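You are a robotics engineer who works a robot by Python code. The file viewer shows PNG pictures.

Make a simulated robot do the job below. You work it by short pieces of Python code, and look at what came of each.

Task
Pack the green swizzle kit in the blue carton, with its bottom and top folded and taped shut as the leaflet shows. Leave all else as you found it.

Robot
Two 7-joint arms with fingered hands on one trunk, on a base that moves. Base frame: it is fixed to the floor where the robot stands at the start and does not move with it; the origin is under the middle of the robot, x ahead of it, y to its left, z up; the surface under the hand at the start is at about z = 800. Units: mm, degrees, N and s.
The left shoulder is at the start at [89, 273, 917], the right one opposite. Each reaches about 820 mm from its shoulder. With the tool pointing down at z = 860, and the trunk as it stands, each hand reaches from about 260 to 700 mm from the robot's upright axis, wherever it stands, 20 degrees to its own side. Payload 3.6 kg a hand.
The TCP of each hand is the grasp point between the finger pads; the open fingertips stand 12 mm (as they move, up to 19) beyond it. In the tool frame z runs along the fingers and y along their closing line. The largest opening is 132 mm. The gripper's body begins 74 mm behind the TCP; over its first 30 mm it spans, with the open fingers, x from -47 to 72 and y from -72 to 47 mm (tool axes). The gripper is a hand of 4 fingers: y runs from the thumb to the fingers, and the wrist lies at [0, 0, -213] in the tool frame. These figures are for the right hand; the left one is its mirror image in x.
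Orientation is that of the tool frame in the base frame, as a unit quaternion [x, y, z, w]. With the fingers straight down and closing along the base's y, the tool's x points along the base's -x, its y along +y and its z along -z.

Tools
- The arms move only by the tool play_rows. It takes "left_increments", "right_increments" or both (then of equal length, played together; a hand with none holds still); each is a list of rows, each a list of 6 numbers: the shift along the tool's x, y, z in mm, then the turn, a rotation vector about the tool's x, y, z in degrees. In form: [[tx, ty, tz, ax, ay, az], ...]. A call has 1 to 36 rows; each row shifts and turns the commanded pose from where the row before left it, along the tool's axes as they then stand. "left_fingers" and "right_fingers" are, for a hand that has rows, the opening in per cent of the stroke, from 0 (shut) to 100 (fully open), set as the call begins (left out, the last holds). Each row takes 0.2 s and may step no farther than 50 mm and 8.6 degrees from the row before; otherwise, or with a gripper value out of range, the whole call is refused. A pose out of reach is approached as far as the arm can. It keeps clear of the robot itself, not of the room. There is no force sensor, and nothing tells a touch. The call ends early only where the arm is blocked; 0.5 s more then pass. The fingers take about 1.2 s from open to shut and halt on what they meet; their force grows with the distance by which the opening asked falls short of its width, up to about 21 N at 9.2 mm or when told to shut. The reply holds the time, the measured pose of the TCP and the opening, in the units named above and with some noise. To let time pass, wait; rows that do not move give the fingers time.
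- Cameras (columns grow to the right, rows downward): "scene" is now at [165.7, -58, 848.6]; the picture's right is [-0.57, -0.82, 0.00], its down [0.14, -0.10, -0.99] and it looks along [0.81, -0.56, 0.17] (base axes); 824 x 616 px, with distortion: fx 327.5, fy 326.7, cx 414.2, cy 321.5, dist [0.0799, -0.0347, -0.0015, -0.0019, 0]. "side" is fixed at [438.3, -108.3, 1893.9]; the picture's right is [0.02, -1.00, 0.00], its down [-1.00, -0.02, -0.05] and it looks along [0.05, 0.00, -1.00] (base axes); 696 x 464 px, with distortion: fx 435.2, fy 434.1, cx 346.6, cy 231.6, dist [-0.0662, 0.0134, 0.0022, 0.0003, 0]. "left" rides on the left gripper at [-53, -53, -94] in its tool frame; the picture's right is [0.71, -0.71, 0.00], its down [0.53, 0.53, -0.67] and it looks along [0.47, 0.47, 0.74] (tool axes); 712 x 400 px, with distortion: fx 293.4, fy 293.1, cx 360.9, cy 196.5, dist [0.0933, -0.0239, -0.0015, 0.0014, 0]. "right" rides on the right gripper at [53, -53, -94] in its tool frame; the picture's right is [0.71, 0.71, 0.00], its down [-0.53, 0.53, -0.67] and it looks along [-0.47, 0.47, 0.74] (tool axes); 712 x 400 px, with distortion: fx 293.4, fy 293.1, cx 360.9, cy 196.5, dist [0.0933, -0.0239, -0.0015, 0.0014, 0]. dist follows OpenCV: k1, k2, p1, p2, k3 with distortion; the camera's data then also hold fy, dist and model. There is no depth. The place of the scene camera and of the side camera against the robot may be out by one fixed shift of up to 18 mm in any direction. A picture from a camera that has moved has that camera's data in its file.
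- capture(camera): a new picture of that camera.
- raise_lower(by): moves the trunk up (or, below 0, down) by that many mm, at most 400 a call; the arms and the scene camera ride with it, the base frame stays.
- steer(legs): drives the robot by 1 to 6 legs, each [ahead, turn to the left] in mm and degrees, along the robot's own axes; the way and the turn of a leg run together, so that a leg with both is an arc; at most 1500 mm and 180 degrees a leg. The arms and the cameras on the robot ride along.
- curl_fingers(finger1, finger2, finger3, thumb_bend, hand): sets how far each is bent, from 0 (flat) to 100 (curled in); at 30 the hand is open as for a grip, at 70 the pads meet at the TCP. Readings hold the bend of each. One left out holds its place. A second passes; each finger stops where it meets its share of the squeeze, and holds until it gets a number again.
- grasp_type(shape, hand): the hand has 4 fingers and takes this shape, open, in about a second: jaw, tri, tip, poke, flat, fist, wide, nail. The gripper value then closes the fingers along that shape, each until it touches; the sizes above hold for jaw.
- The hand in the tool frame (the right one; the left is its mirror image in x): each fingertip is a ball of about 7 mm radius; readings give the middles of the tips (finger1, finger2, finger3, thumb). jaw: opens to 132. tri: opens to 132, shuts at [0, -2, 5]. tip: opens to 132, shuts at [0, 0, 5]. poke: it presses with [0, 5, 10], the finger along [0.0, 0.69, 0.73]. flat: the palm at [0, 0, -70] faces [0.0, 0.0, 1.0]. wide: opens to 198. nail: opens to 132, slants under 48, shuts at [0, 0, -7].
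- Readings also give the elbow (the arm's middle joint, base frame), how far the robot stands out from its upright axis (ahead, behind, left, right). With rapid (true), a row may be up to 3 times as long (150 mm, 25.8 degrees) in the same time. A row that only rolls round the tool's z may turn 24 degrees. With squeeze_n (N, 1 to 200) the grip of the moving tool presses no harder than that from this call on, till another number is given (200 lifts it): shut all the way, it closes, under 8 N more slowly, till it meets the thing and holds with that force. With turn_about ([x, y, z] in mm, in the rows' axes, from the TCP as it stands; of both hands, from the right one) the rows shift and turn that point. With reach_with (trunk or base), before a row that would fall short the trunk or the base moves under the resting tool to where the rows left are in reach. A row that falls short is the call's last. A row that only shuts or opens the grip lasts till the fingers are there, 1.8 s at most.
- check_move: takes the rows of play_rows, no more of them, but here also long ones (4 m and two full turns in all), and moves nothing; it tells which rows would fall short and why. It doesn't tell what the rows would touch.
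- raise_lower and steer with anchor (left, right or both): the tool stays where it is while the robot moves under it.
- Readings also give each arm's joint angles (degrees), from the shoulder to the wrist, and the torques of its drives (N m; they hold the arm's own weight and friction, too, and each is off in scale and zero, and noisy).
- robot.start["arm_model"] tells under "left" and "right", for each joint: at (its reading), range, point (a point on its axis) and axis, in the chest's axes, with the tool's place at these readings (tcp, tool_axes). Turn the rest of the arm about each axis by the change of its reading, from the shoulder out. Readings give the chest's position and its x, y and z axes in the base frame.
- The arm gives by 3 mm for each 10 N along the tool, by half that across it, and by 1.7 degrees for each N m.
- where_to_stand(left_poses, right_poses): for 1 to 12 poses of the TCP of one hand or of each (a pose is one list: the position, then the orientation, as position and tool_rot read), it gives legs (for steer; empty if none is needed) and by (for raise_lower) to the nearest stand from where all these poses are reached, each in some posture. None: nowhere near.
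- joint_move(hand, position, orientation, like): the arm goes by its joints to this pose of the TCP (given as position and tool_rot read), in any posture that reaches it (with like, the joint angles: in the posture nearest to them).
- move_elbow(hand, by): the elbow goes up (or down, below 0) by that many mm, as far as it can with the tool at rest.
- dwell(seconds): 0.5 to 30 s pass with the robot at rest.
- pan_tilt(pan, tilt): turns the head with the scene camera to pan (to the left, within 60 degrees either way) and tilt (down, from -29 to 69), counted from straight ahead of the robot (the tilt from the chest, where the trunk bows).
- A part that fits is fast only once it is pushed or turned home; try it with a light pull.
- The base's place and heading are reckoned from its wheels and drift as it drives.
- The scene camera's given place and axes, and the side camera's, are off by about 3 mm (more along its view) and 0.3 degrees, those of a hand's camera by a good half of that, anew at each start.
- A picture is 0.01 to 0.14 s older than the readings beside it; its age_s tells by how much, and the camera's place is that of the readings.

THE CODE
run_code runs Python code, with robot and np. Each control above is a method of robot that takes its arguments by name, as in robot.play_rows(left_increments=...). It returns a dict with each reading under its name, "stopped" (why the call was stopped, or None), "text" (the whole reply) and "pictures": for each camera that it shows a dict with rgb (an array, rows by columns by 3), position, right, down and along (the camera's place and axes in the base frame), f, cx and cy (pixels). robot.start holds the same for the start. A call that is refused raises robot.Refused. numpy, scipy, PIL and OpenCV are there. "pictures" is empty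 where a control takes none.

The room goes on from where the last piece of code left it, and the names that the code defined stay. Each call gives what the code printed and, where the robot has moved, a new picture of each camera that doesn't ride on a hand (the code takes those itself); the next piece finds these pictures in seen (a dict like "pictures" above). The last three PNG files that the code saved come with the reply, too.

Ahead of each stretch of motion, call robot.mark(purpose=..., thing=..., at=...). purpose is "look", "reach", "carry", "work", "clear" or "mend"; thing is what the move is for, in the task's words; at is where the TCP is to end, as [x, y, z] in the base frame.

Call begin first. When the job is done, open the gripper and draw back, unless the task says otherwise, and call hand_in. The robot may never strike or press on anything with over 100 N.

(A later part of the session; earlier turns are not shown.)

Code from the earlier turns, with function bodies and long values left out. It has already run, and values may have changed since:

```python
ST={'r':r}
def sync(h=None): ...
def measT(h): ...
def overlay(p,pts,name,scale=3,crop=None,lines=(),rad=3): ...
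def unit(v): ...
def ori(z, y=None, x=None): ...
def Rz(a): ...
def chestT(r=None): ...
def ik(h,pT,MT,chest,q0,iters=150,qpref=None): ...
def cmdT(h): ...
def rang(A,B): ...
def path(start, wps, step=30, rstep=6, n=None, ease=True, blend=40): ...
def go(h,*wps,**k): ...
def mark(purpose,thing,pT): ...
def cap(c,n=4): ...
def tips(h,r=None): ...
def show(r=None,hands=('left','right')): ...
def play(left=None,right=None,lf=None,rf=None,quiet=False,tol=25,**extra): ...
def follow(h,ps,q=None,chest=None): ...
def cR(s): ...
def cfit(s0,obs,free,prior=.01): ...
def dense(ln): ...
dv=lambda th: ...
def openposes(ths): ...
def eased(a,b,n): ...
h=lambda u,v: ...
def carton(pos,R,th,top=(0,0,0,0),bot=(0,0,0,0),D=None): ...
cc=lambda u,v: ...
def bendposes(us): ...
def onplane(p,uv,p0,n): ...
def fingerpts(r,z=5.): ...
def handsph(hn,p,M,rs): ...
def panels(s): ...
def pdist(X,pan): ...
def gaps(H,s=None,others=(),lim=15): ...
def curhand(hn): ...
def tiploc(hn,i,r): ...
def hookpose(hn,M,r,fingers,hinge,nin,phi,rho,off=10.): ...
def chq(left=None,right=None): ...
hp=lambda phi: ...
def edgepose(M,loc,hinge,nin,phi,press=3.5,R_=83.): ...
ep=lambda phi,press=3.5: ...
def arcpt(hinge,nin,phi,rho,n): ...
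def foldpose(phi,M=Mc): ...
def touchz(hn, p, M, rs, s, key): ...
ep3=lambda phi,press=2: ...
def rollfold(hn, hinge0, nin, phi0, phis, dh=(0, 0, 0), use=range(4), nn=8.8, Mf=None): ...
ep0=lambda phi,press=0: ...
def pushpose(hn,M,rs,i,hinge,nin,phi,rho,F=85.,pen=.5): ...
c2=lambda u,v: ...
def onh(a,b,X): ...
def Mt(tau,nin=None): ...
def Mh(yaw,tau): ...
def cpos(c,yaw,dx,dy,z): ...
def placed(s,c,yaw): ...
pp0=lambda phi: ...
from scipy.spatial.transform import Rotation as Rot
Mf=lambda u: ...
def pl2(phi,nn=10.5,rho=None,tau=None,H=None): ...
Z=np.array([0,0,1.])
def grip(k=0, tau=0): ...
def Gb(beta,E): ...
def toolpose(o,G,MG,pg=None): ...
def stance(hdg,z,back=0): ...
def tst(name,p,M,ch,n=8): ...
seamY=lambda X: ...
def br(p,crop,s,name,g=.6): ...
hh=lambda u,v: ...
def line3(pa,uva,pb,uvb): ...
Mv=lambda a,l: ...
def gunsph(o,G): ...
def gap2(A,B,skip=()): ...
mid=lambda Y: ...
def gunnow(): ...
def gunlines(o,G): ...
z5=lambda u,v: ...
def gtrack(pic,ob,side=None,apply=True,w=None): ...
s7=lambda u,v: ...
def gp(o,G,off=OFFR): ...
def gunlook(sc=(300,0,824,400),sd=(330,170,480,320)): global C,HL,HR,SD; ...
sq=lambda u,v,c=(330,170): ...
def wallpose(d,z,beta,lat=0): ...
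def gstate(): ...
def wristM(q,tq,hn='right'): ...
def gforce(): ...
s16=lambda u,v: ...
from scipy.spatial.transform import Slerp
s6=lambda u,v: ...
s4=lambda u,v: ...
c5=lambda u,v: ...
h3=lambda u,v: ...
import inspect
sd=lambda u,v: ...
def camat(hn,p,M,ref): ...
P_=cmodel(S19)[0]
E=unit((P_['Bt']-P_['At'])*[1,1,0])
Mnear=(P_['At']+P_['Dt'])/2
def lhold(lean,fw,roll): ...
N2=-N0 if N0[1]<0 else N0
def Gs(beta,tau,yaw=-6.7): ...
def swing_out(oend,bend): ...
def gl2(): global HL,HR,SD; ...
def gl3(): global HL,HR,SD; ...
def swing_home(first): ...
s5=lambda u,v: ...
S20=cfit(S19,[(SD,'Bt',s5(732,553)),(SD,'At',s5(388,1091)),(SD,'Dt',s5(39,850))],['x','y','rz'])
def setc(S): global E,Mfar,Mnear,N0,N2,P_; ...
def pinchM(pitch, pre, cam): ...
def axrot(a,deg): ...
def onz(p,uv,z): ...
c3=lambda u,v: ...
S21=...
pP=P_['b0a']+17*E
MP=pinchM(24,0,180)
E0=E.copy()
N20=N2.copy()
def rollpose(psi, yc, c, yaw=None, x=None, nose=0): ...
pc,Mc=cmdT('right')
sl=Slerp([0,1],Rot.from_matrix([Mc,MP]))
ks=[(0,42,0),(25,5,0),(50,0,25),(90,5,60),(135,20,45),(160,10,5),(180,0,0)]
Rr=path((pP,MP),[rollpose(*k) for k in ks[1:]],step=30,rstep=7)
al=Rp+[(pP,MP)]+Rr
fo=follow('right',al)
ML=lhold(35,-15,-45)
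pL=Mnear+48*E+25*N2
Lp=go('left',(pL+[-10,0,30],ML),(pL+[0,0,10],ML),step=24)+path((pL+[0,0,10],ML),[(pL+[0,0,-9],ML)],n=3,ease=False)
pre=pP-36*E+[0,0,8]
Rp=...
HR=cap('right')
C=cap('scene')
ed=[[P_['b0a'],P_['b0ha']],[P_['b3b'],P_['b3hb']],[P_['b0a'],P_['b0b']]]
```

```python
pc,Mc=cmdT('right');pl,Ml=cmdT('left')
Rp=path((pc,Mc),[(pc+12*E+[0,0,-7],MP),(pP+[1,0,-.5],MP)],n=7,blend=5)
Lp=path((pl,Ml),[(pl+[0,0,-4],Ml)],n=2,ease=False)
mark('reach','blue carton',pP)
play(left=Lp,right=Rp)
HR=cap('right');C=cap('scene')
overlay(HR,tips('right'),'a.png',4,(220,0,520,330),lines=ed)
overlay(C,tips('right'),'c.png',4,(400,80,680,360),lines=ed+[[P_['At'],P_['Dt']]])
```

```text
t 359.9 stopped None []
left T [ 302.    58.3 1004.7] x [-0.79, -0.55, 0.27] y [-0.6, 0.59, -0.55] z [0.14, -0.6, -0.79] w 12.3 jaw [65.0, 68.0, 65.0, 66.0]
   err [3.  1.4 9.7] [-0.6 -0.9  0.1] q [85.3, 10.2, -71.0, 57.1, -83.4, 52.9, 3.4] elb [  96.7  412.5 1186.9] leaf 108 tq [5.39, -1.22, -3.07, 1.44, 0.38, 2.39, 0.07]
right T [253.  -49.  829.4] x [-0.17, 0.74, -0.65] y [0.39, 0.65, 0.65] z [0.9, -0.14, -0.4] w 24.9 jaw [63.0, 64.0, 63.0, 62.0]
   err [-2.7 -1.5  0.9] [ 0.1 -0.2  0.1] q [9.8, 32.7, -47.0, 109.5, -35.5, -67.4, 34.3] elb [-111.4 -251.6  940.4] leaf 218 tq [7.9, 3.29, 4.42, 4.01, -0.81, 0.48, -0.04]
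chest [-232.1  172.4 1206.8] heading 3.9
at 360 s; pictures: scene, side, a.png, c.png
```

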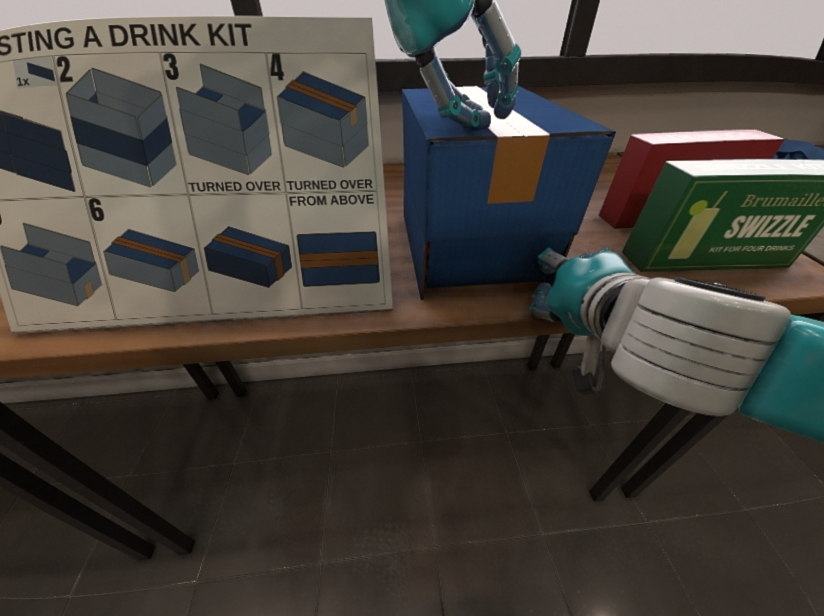

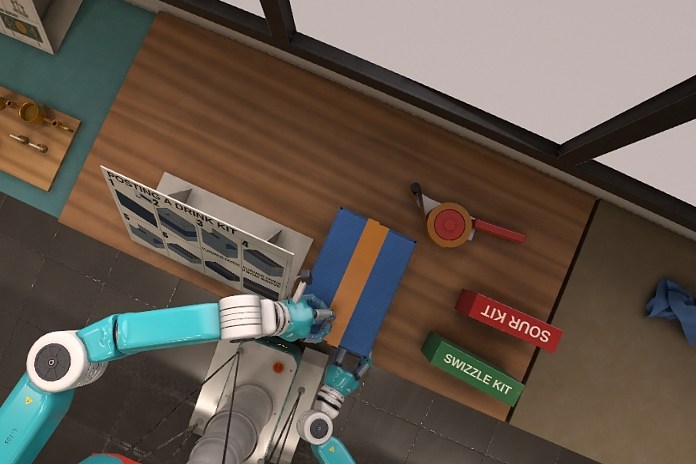

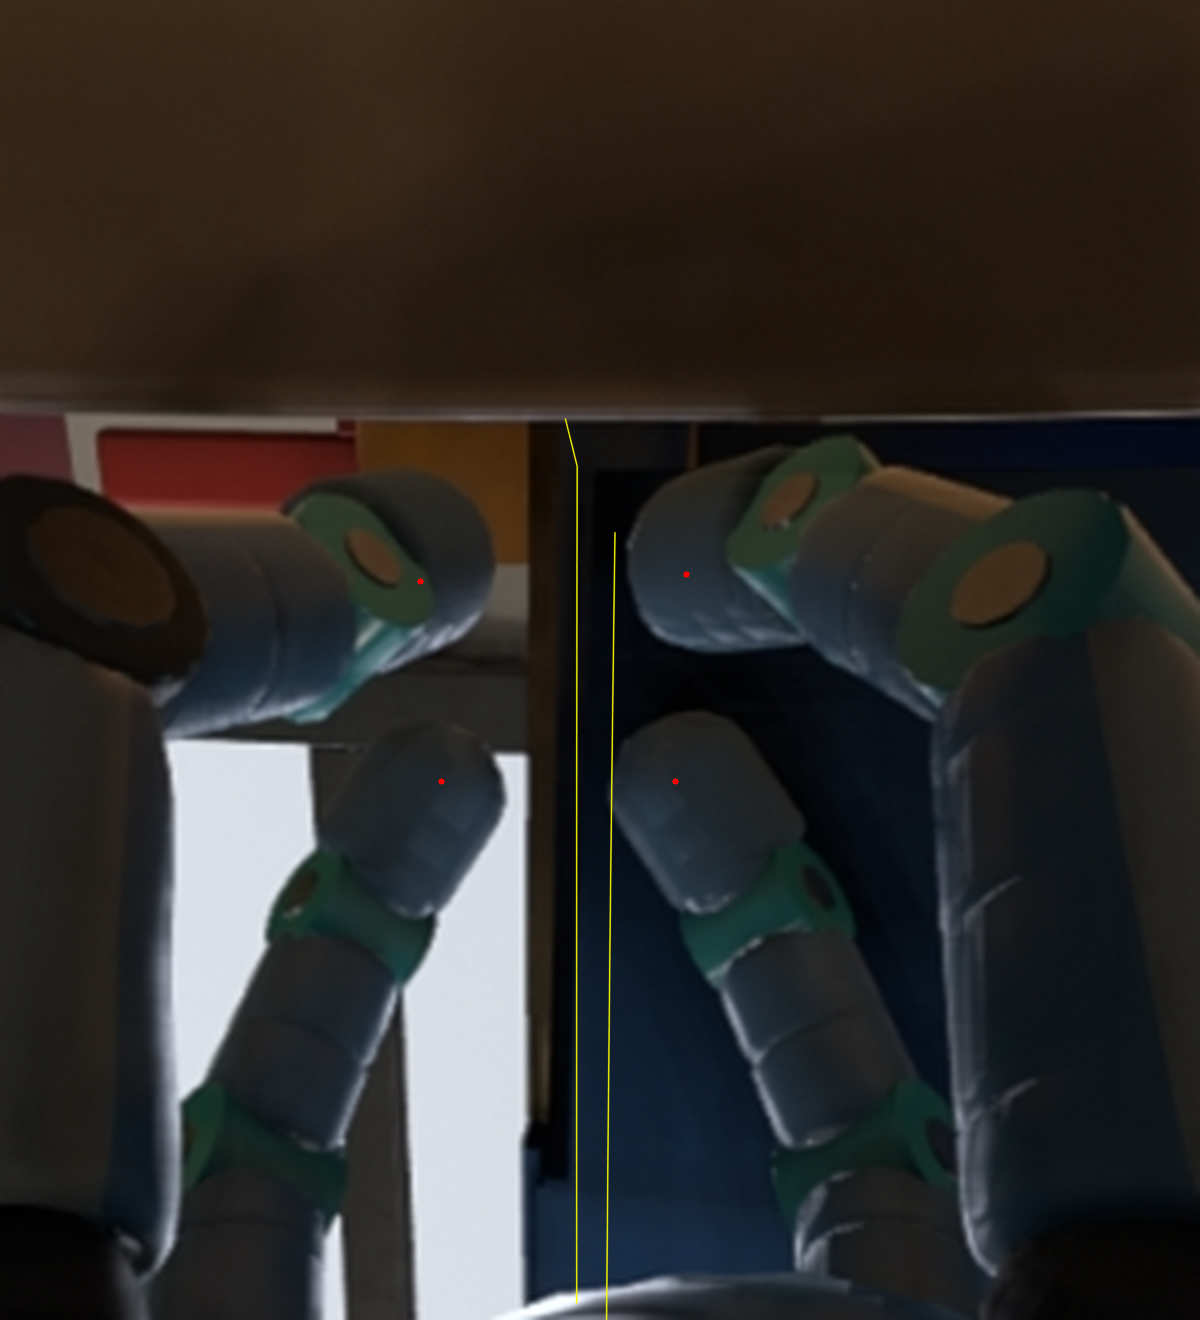

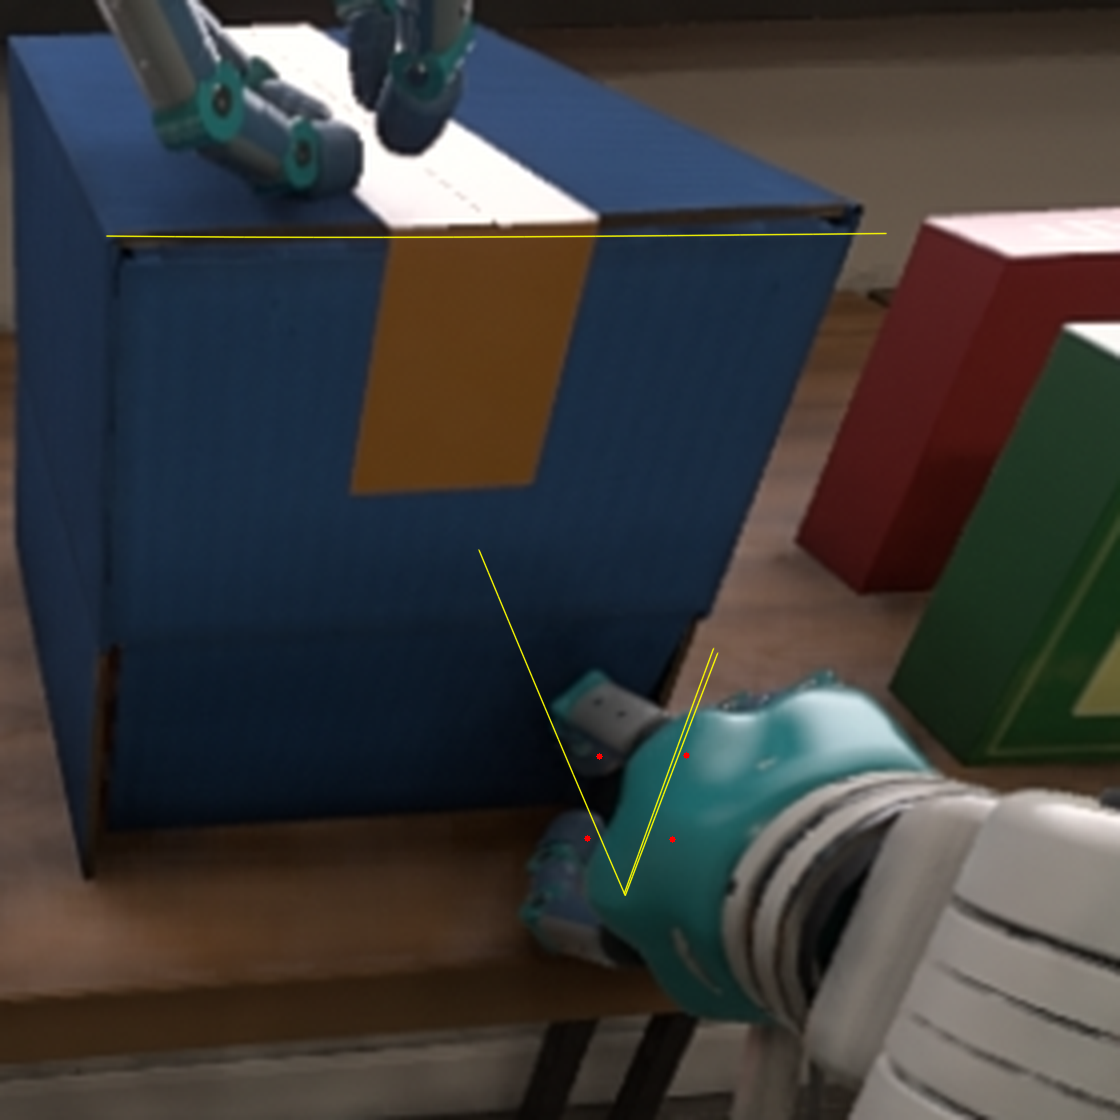

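```python
c4=lambda u,v:np.array([400+u/4,80+v/4]);SD=cap('side')
overlay(SD,[],'a.png',6,(280,180,440,380))
S22=cfit(S21,[(C,'At',c4(860,207)),(C,'Dt',c4(113,241)),(C,'Bt',c4(478,28)),(C,'Ct',c4(10,39)),(C,'b2b',c4(87,878)),(C,'b3a',c4(107,829)),(SD,'Ct',np.array([342,206.5])),(SD,'Bt',np.array([416.5,241.5]))],['x','y','rz','b3'])
setc(S22);print({k:P_[k].round(1).tolist() for k in('b0a','b0ha','b3b','b3a','At')});print(tips('right').round(1))
for lean,fw in((35,-25),(38,-25),(40,-30)):
    ML=lhold(lean,fw,-45);pL=P_['At']+38*E+10*N2;pL[2]=1008
    q,e,pts=ik('left',pL,ML,chestT(),np.array(ST['r']['left_joint angles']));print(lean,fw,q.round(0),e,pts[5].round(0),chq(left=go('left',(pL,ML))),(ML@np.array([tiploc('left',i,13.5) for i in range(4)]).T).T.round(1).tolist())
```

```text
{'x': 259.3, 'y': -48.6, 'rz': 8.3, 'b3': 14.4}
res [('At', [-4.2, -0.9]), ('Dt', [0.5, -1.7]), ('Bt', [-0.2, 0.9]), ('Ct', [3.7, 0.8]), ('b2b', [2.4, 0.6]), ('b3a', [-1.9, 0.1]), ('Ct', [-0.5, 1.6]), ('Bt', [-0.0, 0.0])]
axes [[1.0, -0.011, -0.0], [0.011, 1.0, -0.001], [0.0, 0.001, 1.0]]
yaw -0.6 far [520.1  33.5 990.1] near [259.7  36.3 990.2]
{'b0a': [262.2, -48.7, 803.5], 'b0ha': [262.2, -48.7, 888.6], 'b3b': [280.0, -45.8, 810.9], 'b3a': [280.7, 118.0, 810.8], 'At': [259.3, -48.6, 990.3]}
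[[254.5 -36.4 814.5]
 [264.5 -37.4 839.2]
 [261.3 -63.8 839.4]
 [250.4 -62.3 815.1]]
35 -25 [ 94.  -6. -78.  45. -96.  44.  29.] 0.0400920866755061 [ 223.   76. 1171.] left hand would fall short: row 5 (row 5: the arm would meet the robot's body; short by 12.0 mm and 2.0 degrees; no clear posture reaches the last pose from here; it does [[10.8, 7.0, -6.5], [-7.1, 3.3, -12.1], [-7.3, -12.4, -1.1], [10.6, -8.7, 4.4]]
38 -25 [ 92.  -4. -77.  47. -96.  42.  28.] 0.017293350474369182 [ 225.   85. 1165.] every row is in reach [[10.8, 6.5, -7.0], [-7.2, 2.7, -12.2], [-7.4, -12.4, -0.4], [10.6, -8.5, 4.8]]
40 -30 [  92.   -2.  -81.   53. -104.   38.   39.] 0.06455935519227597 [ 213.   87. 1157.] every row is in reach [[10.8, 6.7, -6.7], [-6.7, 2.0, -12.6], [-6.8, -12.7, -0.3], [10.7, -7.9, 5.6]]
at 360 s; pictures: scene, side, a.png
```

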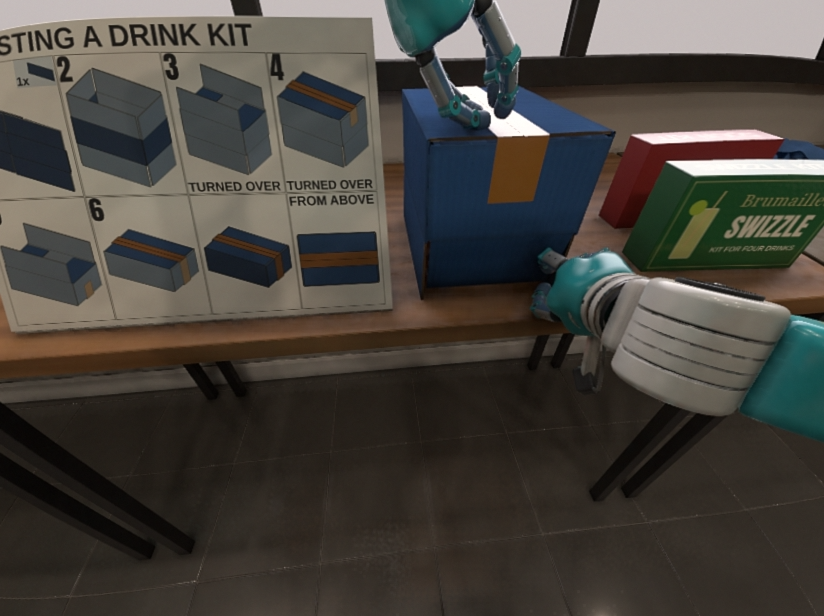

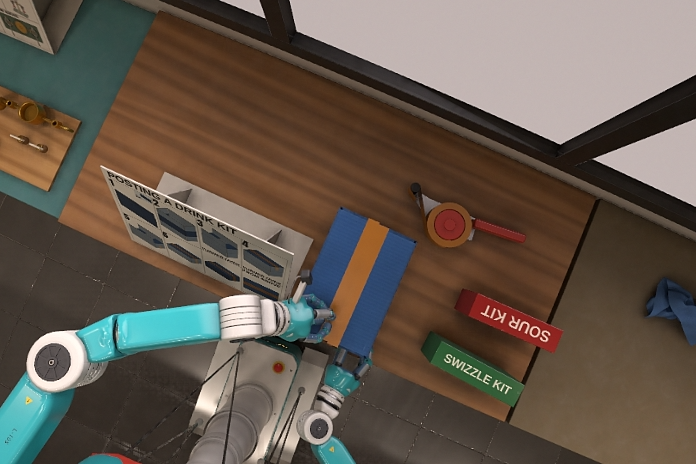

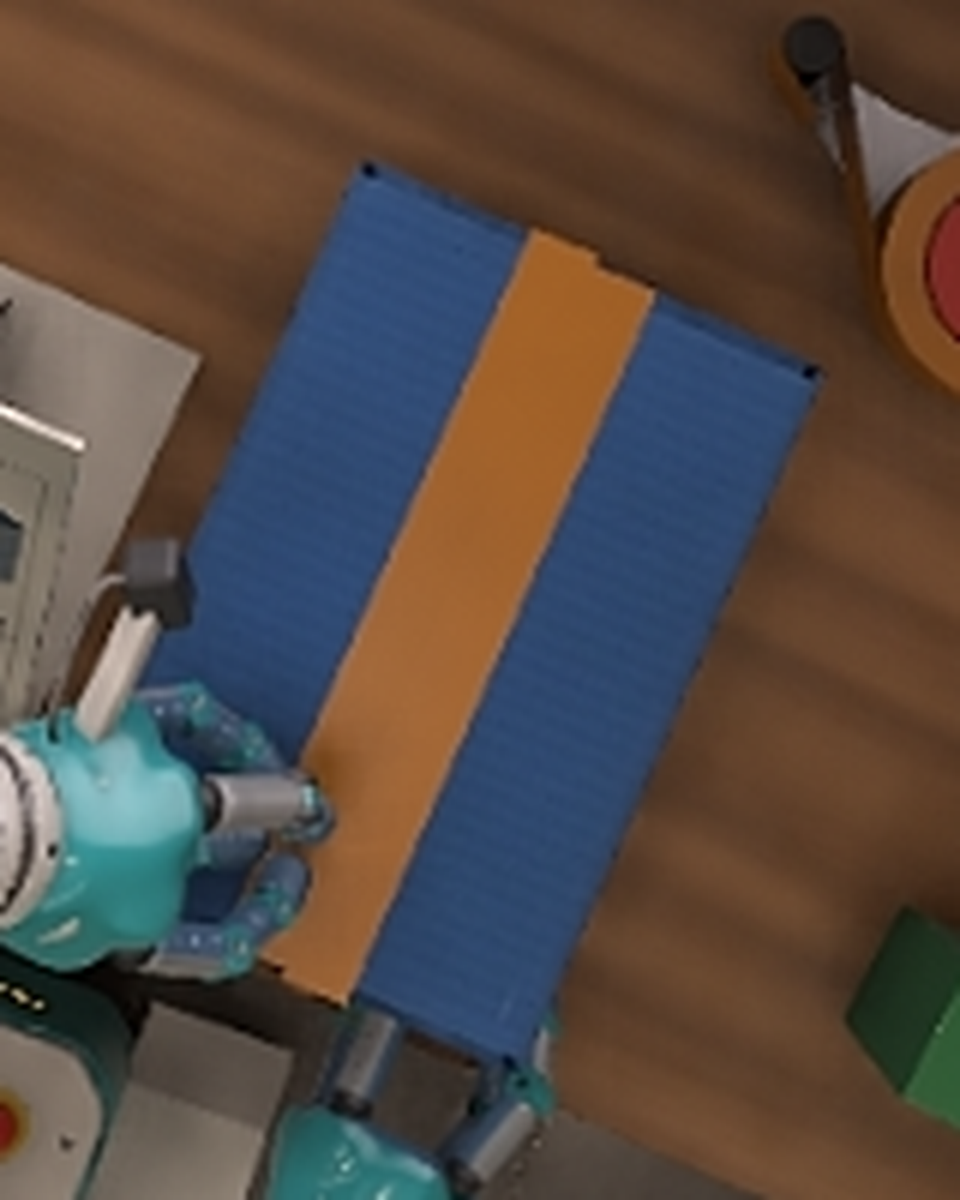

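```python
E0=E.copy();N20=N2.copy();MP=pinchM(25,0,180)
pP=P_['b0a']+19*E;pP[2]=829.5
ML=lhold(39,-22,-45);pL=P_['At']+42*E+16*N2;pL[2]=1009
pl,Ml=cmdT('left');pm=measT('left')[0];pc,Mc=cmdT('right')
Lp=path((pl,Ml),[(pm+[0,0,20],Ml)],n=2,ease=False)+path((pm+[0,0,20],Ml),[(pL+[0,0,16],ML)],n=4)+path((pL+[0,0,16],ML),[(pL+[0,0,-13],ML)],n=4,ease=False)
pre=pP-37*E+[0,0,2]
Rp=path((pc,Mc),[(pre,MP)],n=3,ease=False)
print(chq(left=Lp,right=Rp))
mark('mend','blue carton',pre)
play(left=Lp,right=Rp)
HR=cap('right');C=cap('scene');SD=cap('side')
ed=[[P_['b0a'],P_['b0ha']],[P_['b0a'],P_['b0b']]]
overlay(HR,tips('right'),'a.png',4,(220,0,520,330),lines=ed)
overlay(C,tips('right'),'c.png',4,(400,80,680,360),lines=ed+[[P_['At'],P_['Dt']]])
```

```text
left hand would fall short: row 9, 10 (row 9: the arm would meet the robot's body; short by 5.0 mm and 0.0 degrees; the last pose is in reach with the trunk moved by -50.
t 362.2 stopped None ["left hand out of reach, approached as far as the arm can: row 9 (row 9: the arm would meet the robot's body; short by 4.0 mm and 0.0 degrees)"]
left T [ 301.6  -32.4 1007.9] x [-0.68, -0.67, 0.28] y [-0.67, 0.43, -0.61] z [0.29, -0.6, -0.74] w 12.2 jaw [66.0, 67.0, 65.0, 66.0]
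   err [ 0.2  0.6 11.9] [ 0.   0.3 -0.2] q [90.8, -3.7, -75.0, 45.4, -91.2, 43.0, 21.4] elb [  81.6  335.7 1192.9] leaf 177 tq [13.57, 3.51, 3.24, 0.14, 0.05, -0.19, 0.03]
right T [243.3 -49.9 831.6] x [-0.29, 0.71, -0.64] y [0.31, 0.7, 0.64] z [0.91, -0.01, -0.42] w 25.4 jaw [63.0, 62.0, 63.0, 62.0]
   err [-0.9 -1.3  0.1] [ 0.1 -0.1  0. ] q [9.3, 39.8, -48.5, 113.8, -31.0, -60.9, 33.4] elb [-114.6 -283.   959.8] leaf 232 tq [5.48, 4.1, 3.55, 4.47, -0.56, 0.17, -0.03]
chest [-230.5  172.1 1206.2] heading 3.9
at 362 s; pictures: scene, side, a.png, c.png
```

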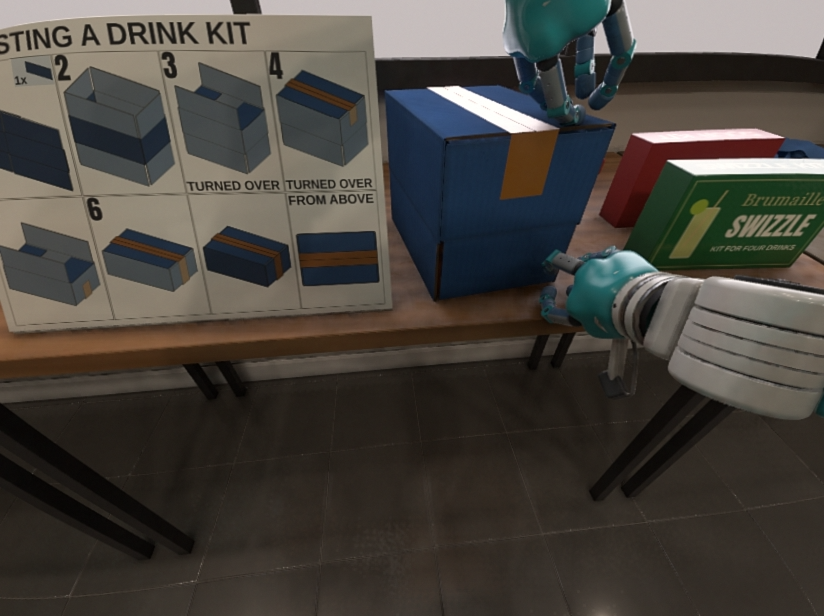

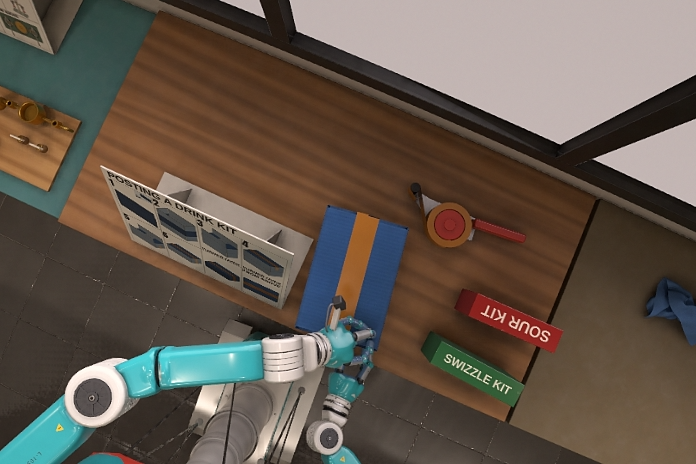

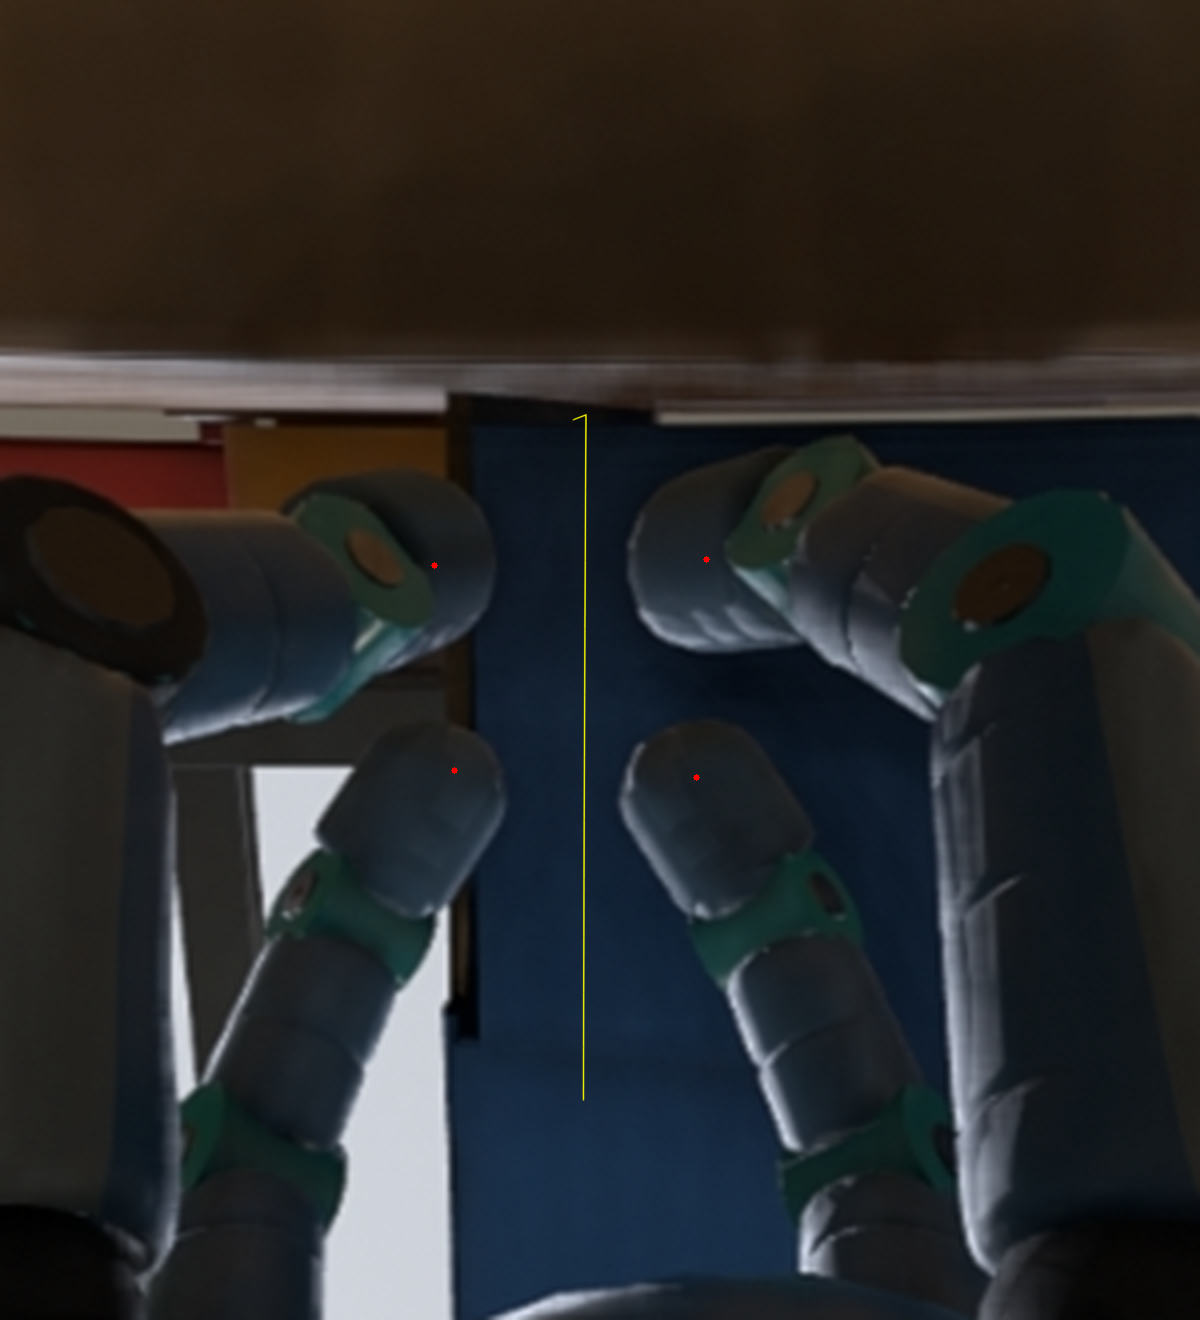

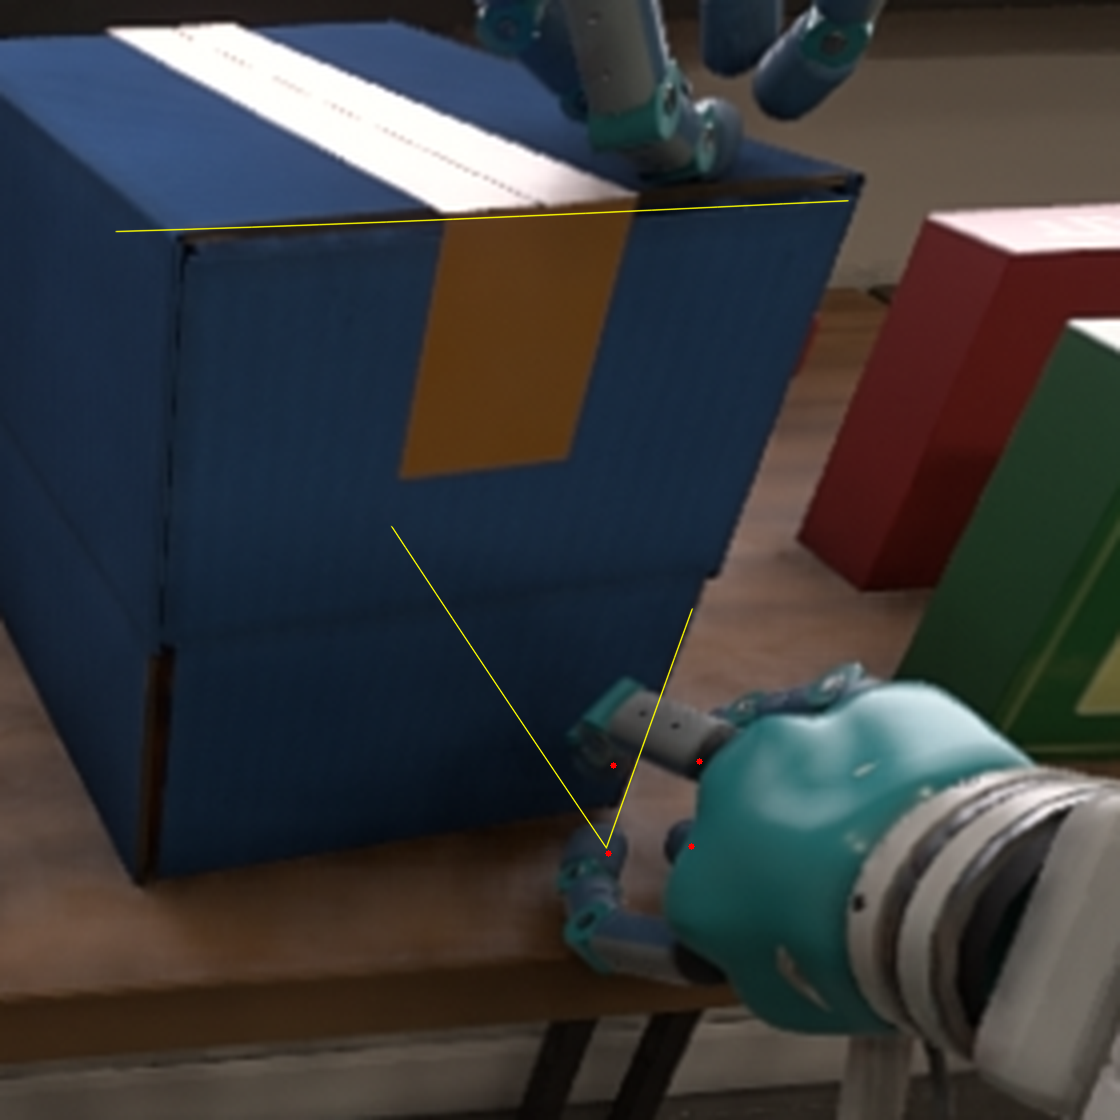

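```python
sync('left')
a4=lambda u,v:np.array([220+u/4,v/4])
S23=cfit(S22,[(C,'At',c4(862,177)),(C,'Dt',c4(180,238)),(C,'Bt',c4(393,22)),(C,'b2b',c4(140,886)),(C,'b3a',c4(160,877)),(C,'b3b',c4(617,805)),(SD,'Ct',np.array([327,205.])),(SD,'Bt',np.array([409,227.5])),(HR,'b0a',a4(455,397)),(HR,'b0ha',a4(457,1000))],['x','y','rz','b3'])
setc(S23);print({k:P_[k].round(1).tolist() for k in('b0a','b0ha','b3b','b3a','At','Ct','Dt')});print(tips('right').round(1),tips('left').round(1))
pl,Ml=cmdT('left')
def lh2(lean,fw,roll=-45):
    z=unit(np.array([-np.tan(np.radians(fw))*np.cos(np.radians(lean)),-np.sin(np.radians(lean)),-np.cos(np.radians(lean))]));return ori(z,x=[-1,0,0])@Rz(roll)
for lean,fw in((42,-25),(44,-28),(42,-32),(46,-22)):
    ML=lh2(lean,fw);pL=np.array([309,-27,1009.]);H=handsph('left',pL,ML,13.5);i=(H[0][:,2]-H[1]).argmin()
    print(lean,fw,H[2][i],(H[0][i]).round(0),round(H[0][i,2]-H[1][i],1),chq(left=go('left',(pL+[0,0,5],ML),(pL+[0,0,-16],ML),n=6)))
```

```text
{'x': 282.4, 'y': -64.9, 'rz': 9.4, 'b3': 0.4}
res [('At', [-0.6, -1.1]), ('Dt', [4.8, -1.3]), ('Bt', [-0.0, -0.3]), ('b2b', [3.2, -0.4]), ('b3a', [1.2, -0.3]), ('b3b', [1.2, -2.2]), ('Ct', [2.3, 1.8]), ('Bt', [-0.3, 0.0]), ('b0a', [1.0, 4.2]), ('b0ha', [4.5, 3.1])]
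axes [[0.988, 0.153, -0.0], [-0.153, 0.988, -0.001], [0.0, 0.001, 1.0]]
yaw 8.8 far [526.3  58.8 990.1] near [268.9  19.  990.2]
{'b0a': [285.3, -64.5, 803.5], 'b0ha': [285.4, -64.5, 888.6], 'b3b': [282.5, -61.9, 808.3], 'b3a': [256.5, 99.8, 808.2], 'At': [282.4, -64.9, 990.3], 'Ct': [512.8, 142.7, 990.1], 'Dt': [255.4, 102.8, 990.1]}
[[242.8 -37.2 816.8]
 [253.8 -36.2 842. ]
 [253.8 -63.3 841.4]
 [242.3 -63.4 817.3]] [[ 313.3  -26.7  998.9]
 [ 295.   -31.   996.9]
 [ 293.6  -45.8 1008. ]
 [ 310.9  -40.6 1011.7]]
42 -25 f2.0 [302. -25. 997.] 988.3 every row is in reach
44 -28 f2.1 [295. -19. 997.] 988.0 every row is in reach
42 -32 f2.1 [295. -19. 996.] 987.6 every row is in reach
46 -22 f2.0 [301. -26. 997.] 988.5 every row is in reach
at 362 s; pictures: scene, side
```

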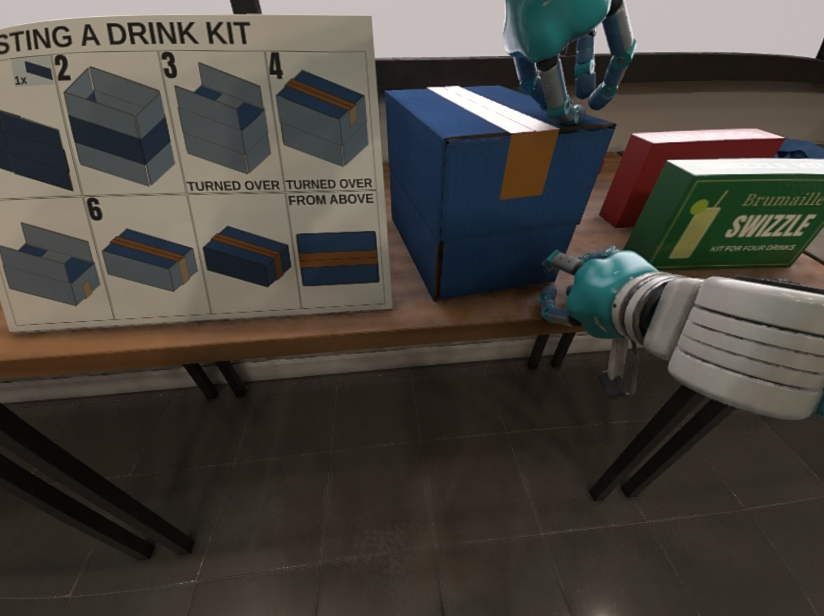

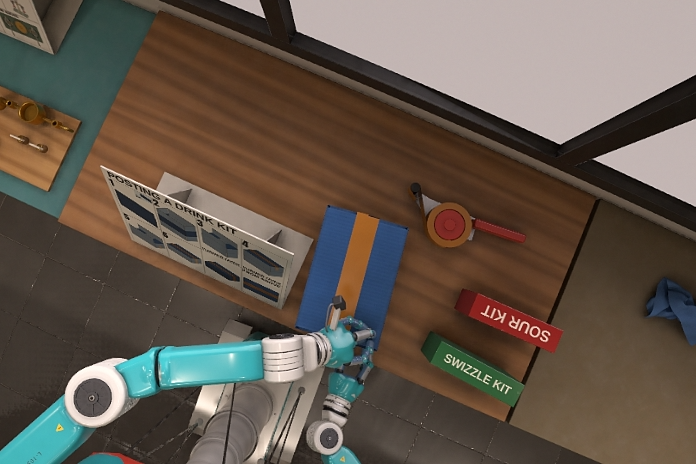

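```python
E0=E.copy();N20=N2.copy();MP=pinchM(25,0,180)
pP=P_['b0a']+19*E;pP[2]=829.5
ML=lh2(43,-24);pL=np.array([309,-29,1009.])
Lp=go('left',(pL+[0,0,5],ML),n=2,ease=False)+path((pL+[0,0,5],ML),[(pL+[0,0,-16],ML)],n=3,ease=False)
pre=pP-43*E+[0,1.2,1]
Rp=go('right',(pre,MP),n=5)
ck=chq(left=Lp,right=Rp);print(ck)
H=handsph('right',pP,MP,20);d=np.hypot(np.maximum(211-H[0][:,0],0),np.maximum(H[0][:,2]-800,0))-H[1];print([(H[2][i],d[i].round(1)) for i in d.argsort()[:8]])
assert ck.startswith('every')
mark('mend','blue carton',pre)
play(left=Lp,right=Rp)
HR=cap('right');C=cap('scene');SD=cap('side')
ed=[[P_['b0a'],P_['b0ha']],[P_['b0a'],P_['b0b']]]
overlay(HR,tips('right'),'a.png',4,(220,0,520,330),lines=ed)
overlay(C,tips('right'),'c.png',4,(400,80,680,360),lines=ed+[[P_['At'],P_['Dt']]])
```

```text
every row is in reach
[('f1.2', np.float64(4.3)), ('f4.2', np.float64(4.3)), ('f4.4', np.float64(4.6)), ('f1.4', np.float64(4.6)), ('f1.1', np.float64(4.9)), ('f4.1', np.float64(4.9)), ('f4.3', np.float64(5.0)), ('f1.3', np.float64(5.0))]
t 364.4 stopped None []
left T [ 306.1  -30.1 1004. ] x [-0.67, -0.67, 0.32] y [-0.67, 0.36, -0.65] z [0.31, -0.65, -0.69] w 11.2 jaw [67.0, 71.0, 65.0, 67.0]
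   err [-2.9 -1.1 11. ] [-0.3 -0.1  0.2] q [88.1, -1.6, -75.4, 48.5, -93.1, 37.8, 23.7] elb [  84.   345.9 1181.7] leaf 166 tq [5.36, 1.08, -2.7, -1.5, -0.33, 2.05, -0.14]
right T [260.9 -69.3 831.7] x [-0.4, 0.65, -0.64] y [0.19, 0.74, 0.64] z [0.9, 0.14, -0.42] w 25.4 jaw [63.0, 62.0, 63.0, 62.0]
   err [-0.8 -2.2  1.2] [ 0.  -0.3 -0.1] q [11.0, 47.8, -47.8, 111.2, -25.6, -46.6, 33.9] elb [-104.8 -317.5  990.7] leaf 254 tq [6.17, 6.02, 4.08, 4.14, -0.47, 0.15, -0.06]
chest [-232.2  172.2 1206.7] heading 3.9
at 364 s; pictures: scene, side, a.png, c.png
```

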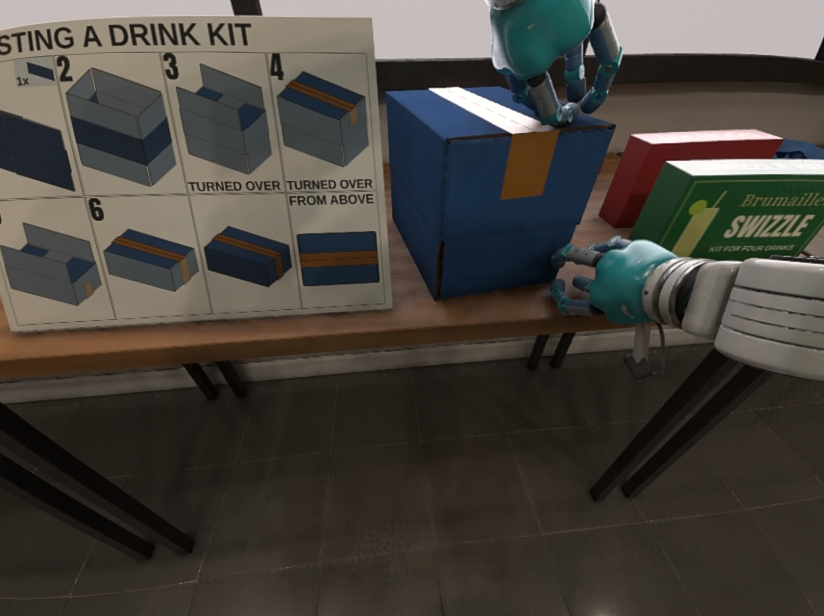

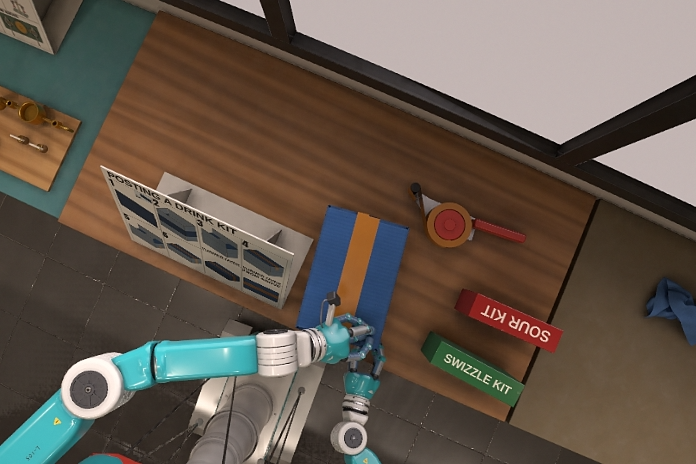

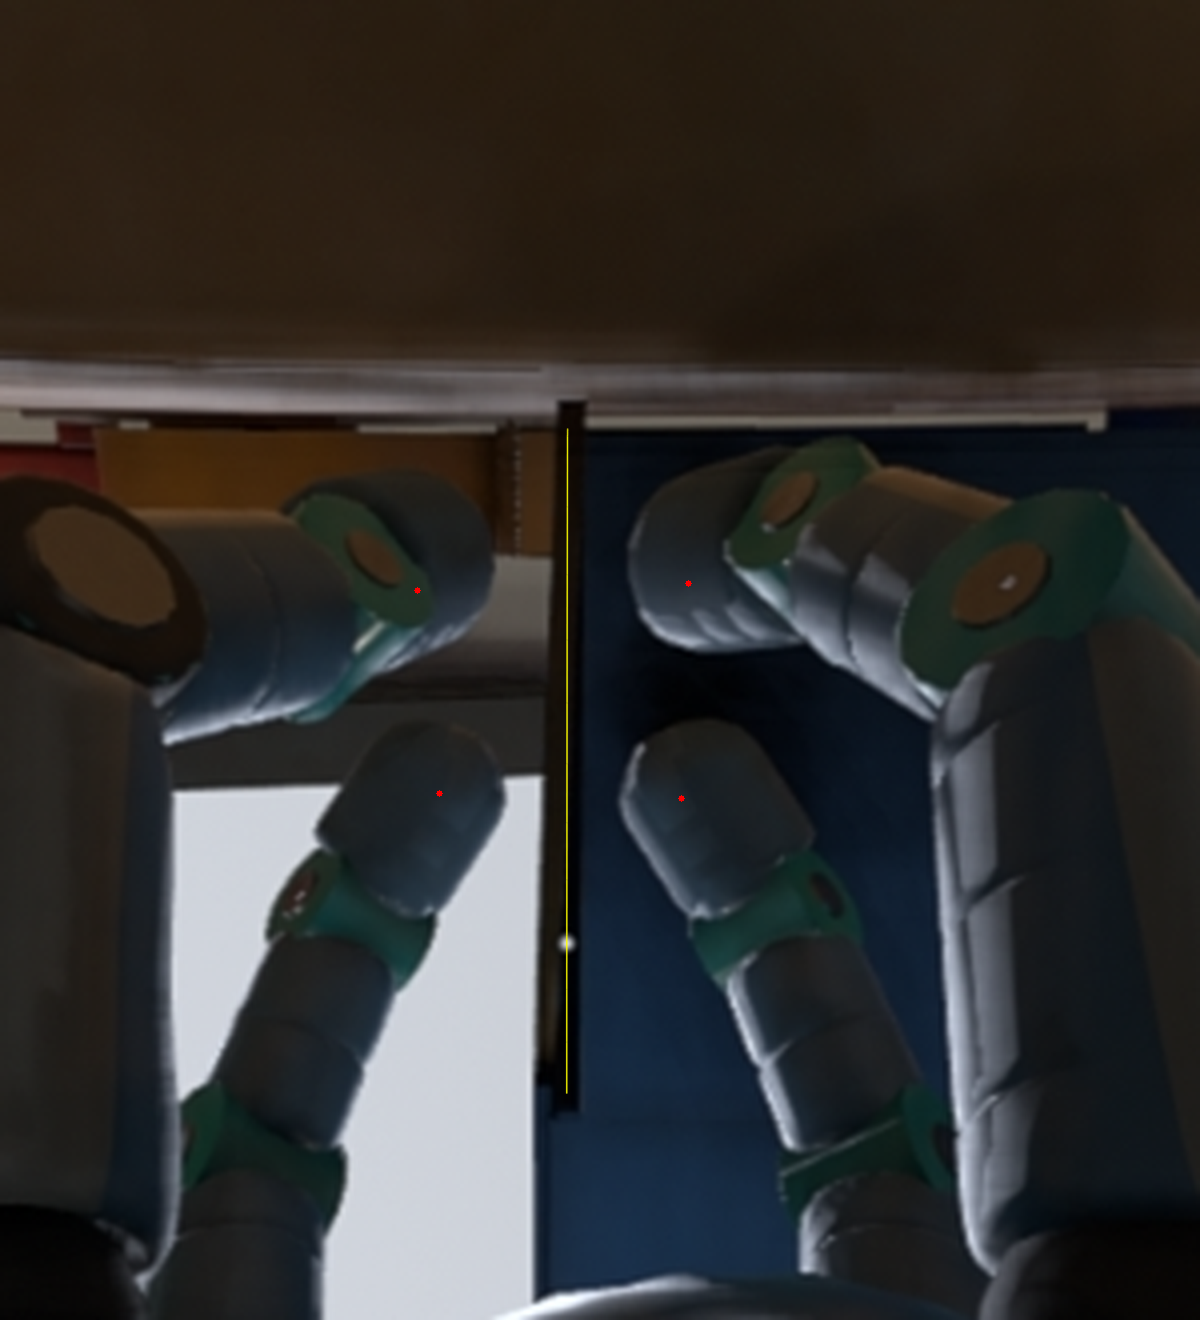

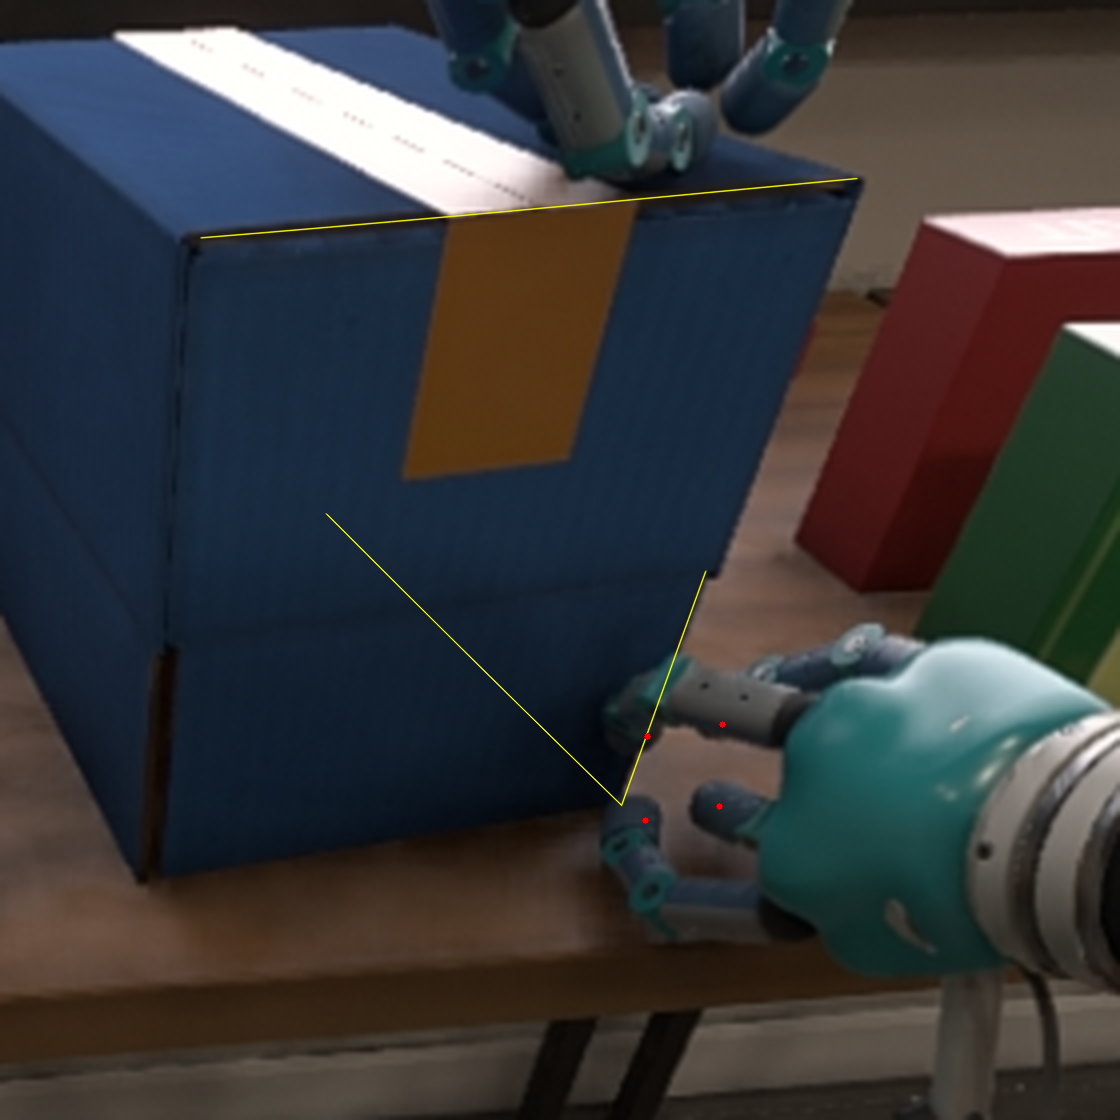

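```python
pc,Mc=cmdT('right')
Rp=path((pc,Mc),[(pc+45*E+[0,0,-1.8],MP)],n=8)
mark('reach','blue carton',Rp[-1][0])
play(right=Rp);show(hands=['left'])
HR=cap('right');C=cap('scene');SD=cap('side')
overlay(HR,tips('right'),'a.png',4,(220,60,520,330),lines=ed)
overlay(C,tips('right'),'c.png',4,(380,80,680,360),lines=ed+[[P_['At'],P_['Dt']]])
```

```text
t 366.5 stopped None []
right T [304.5 -62.5 827.5] x [-0.4, 0.65, -0.64] y [0.18, 0.75, 0.64] z [0.9, 0.14, -0.42] w 24.3 jaw [63.0, 62.0, 63.0, 62.0]
   err [-1.6 -2.3 -1.2] [-0.2 -0.2  0.1] q [16.9, 44.8, -47.9, 103.0, -22.1, -43.4, 32.4] elb [ -76.3 -300.5  989.5] leaf 238 tq [11.34, 5.02, 6.25, 4.4, -0.83, 0.35, -0.01]
chest [-232.3  172.1 1206.7] heading 3.9
t 366.5 stopped None []
left T [ 309.3  -28.7 1004.8] x [-0.67, -0.67, 0.32] y [-0.67, 0.36, -0.65] z [0.32, -0.65, -0.69] w 12.3 jaw [65.0, 68.0, 65.0, 66.0]
   err [ 0.3  0.3 11.8] [-0.5 -0.3  0.2] q [88.3, -1.6, -75.1, 48.1, -92.9, 37.9, 23.2] elb [  80.5  349.2 1182.9] leaf 165 tq [2.58, -0.17, -4.97, 0.49, 0.08, 3.01, -0.04]
chest [-232.3  172.1 1206.7] heading 3.9
at 367 s; pictures: scene, side, a.png, c.png
```

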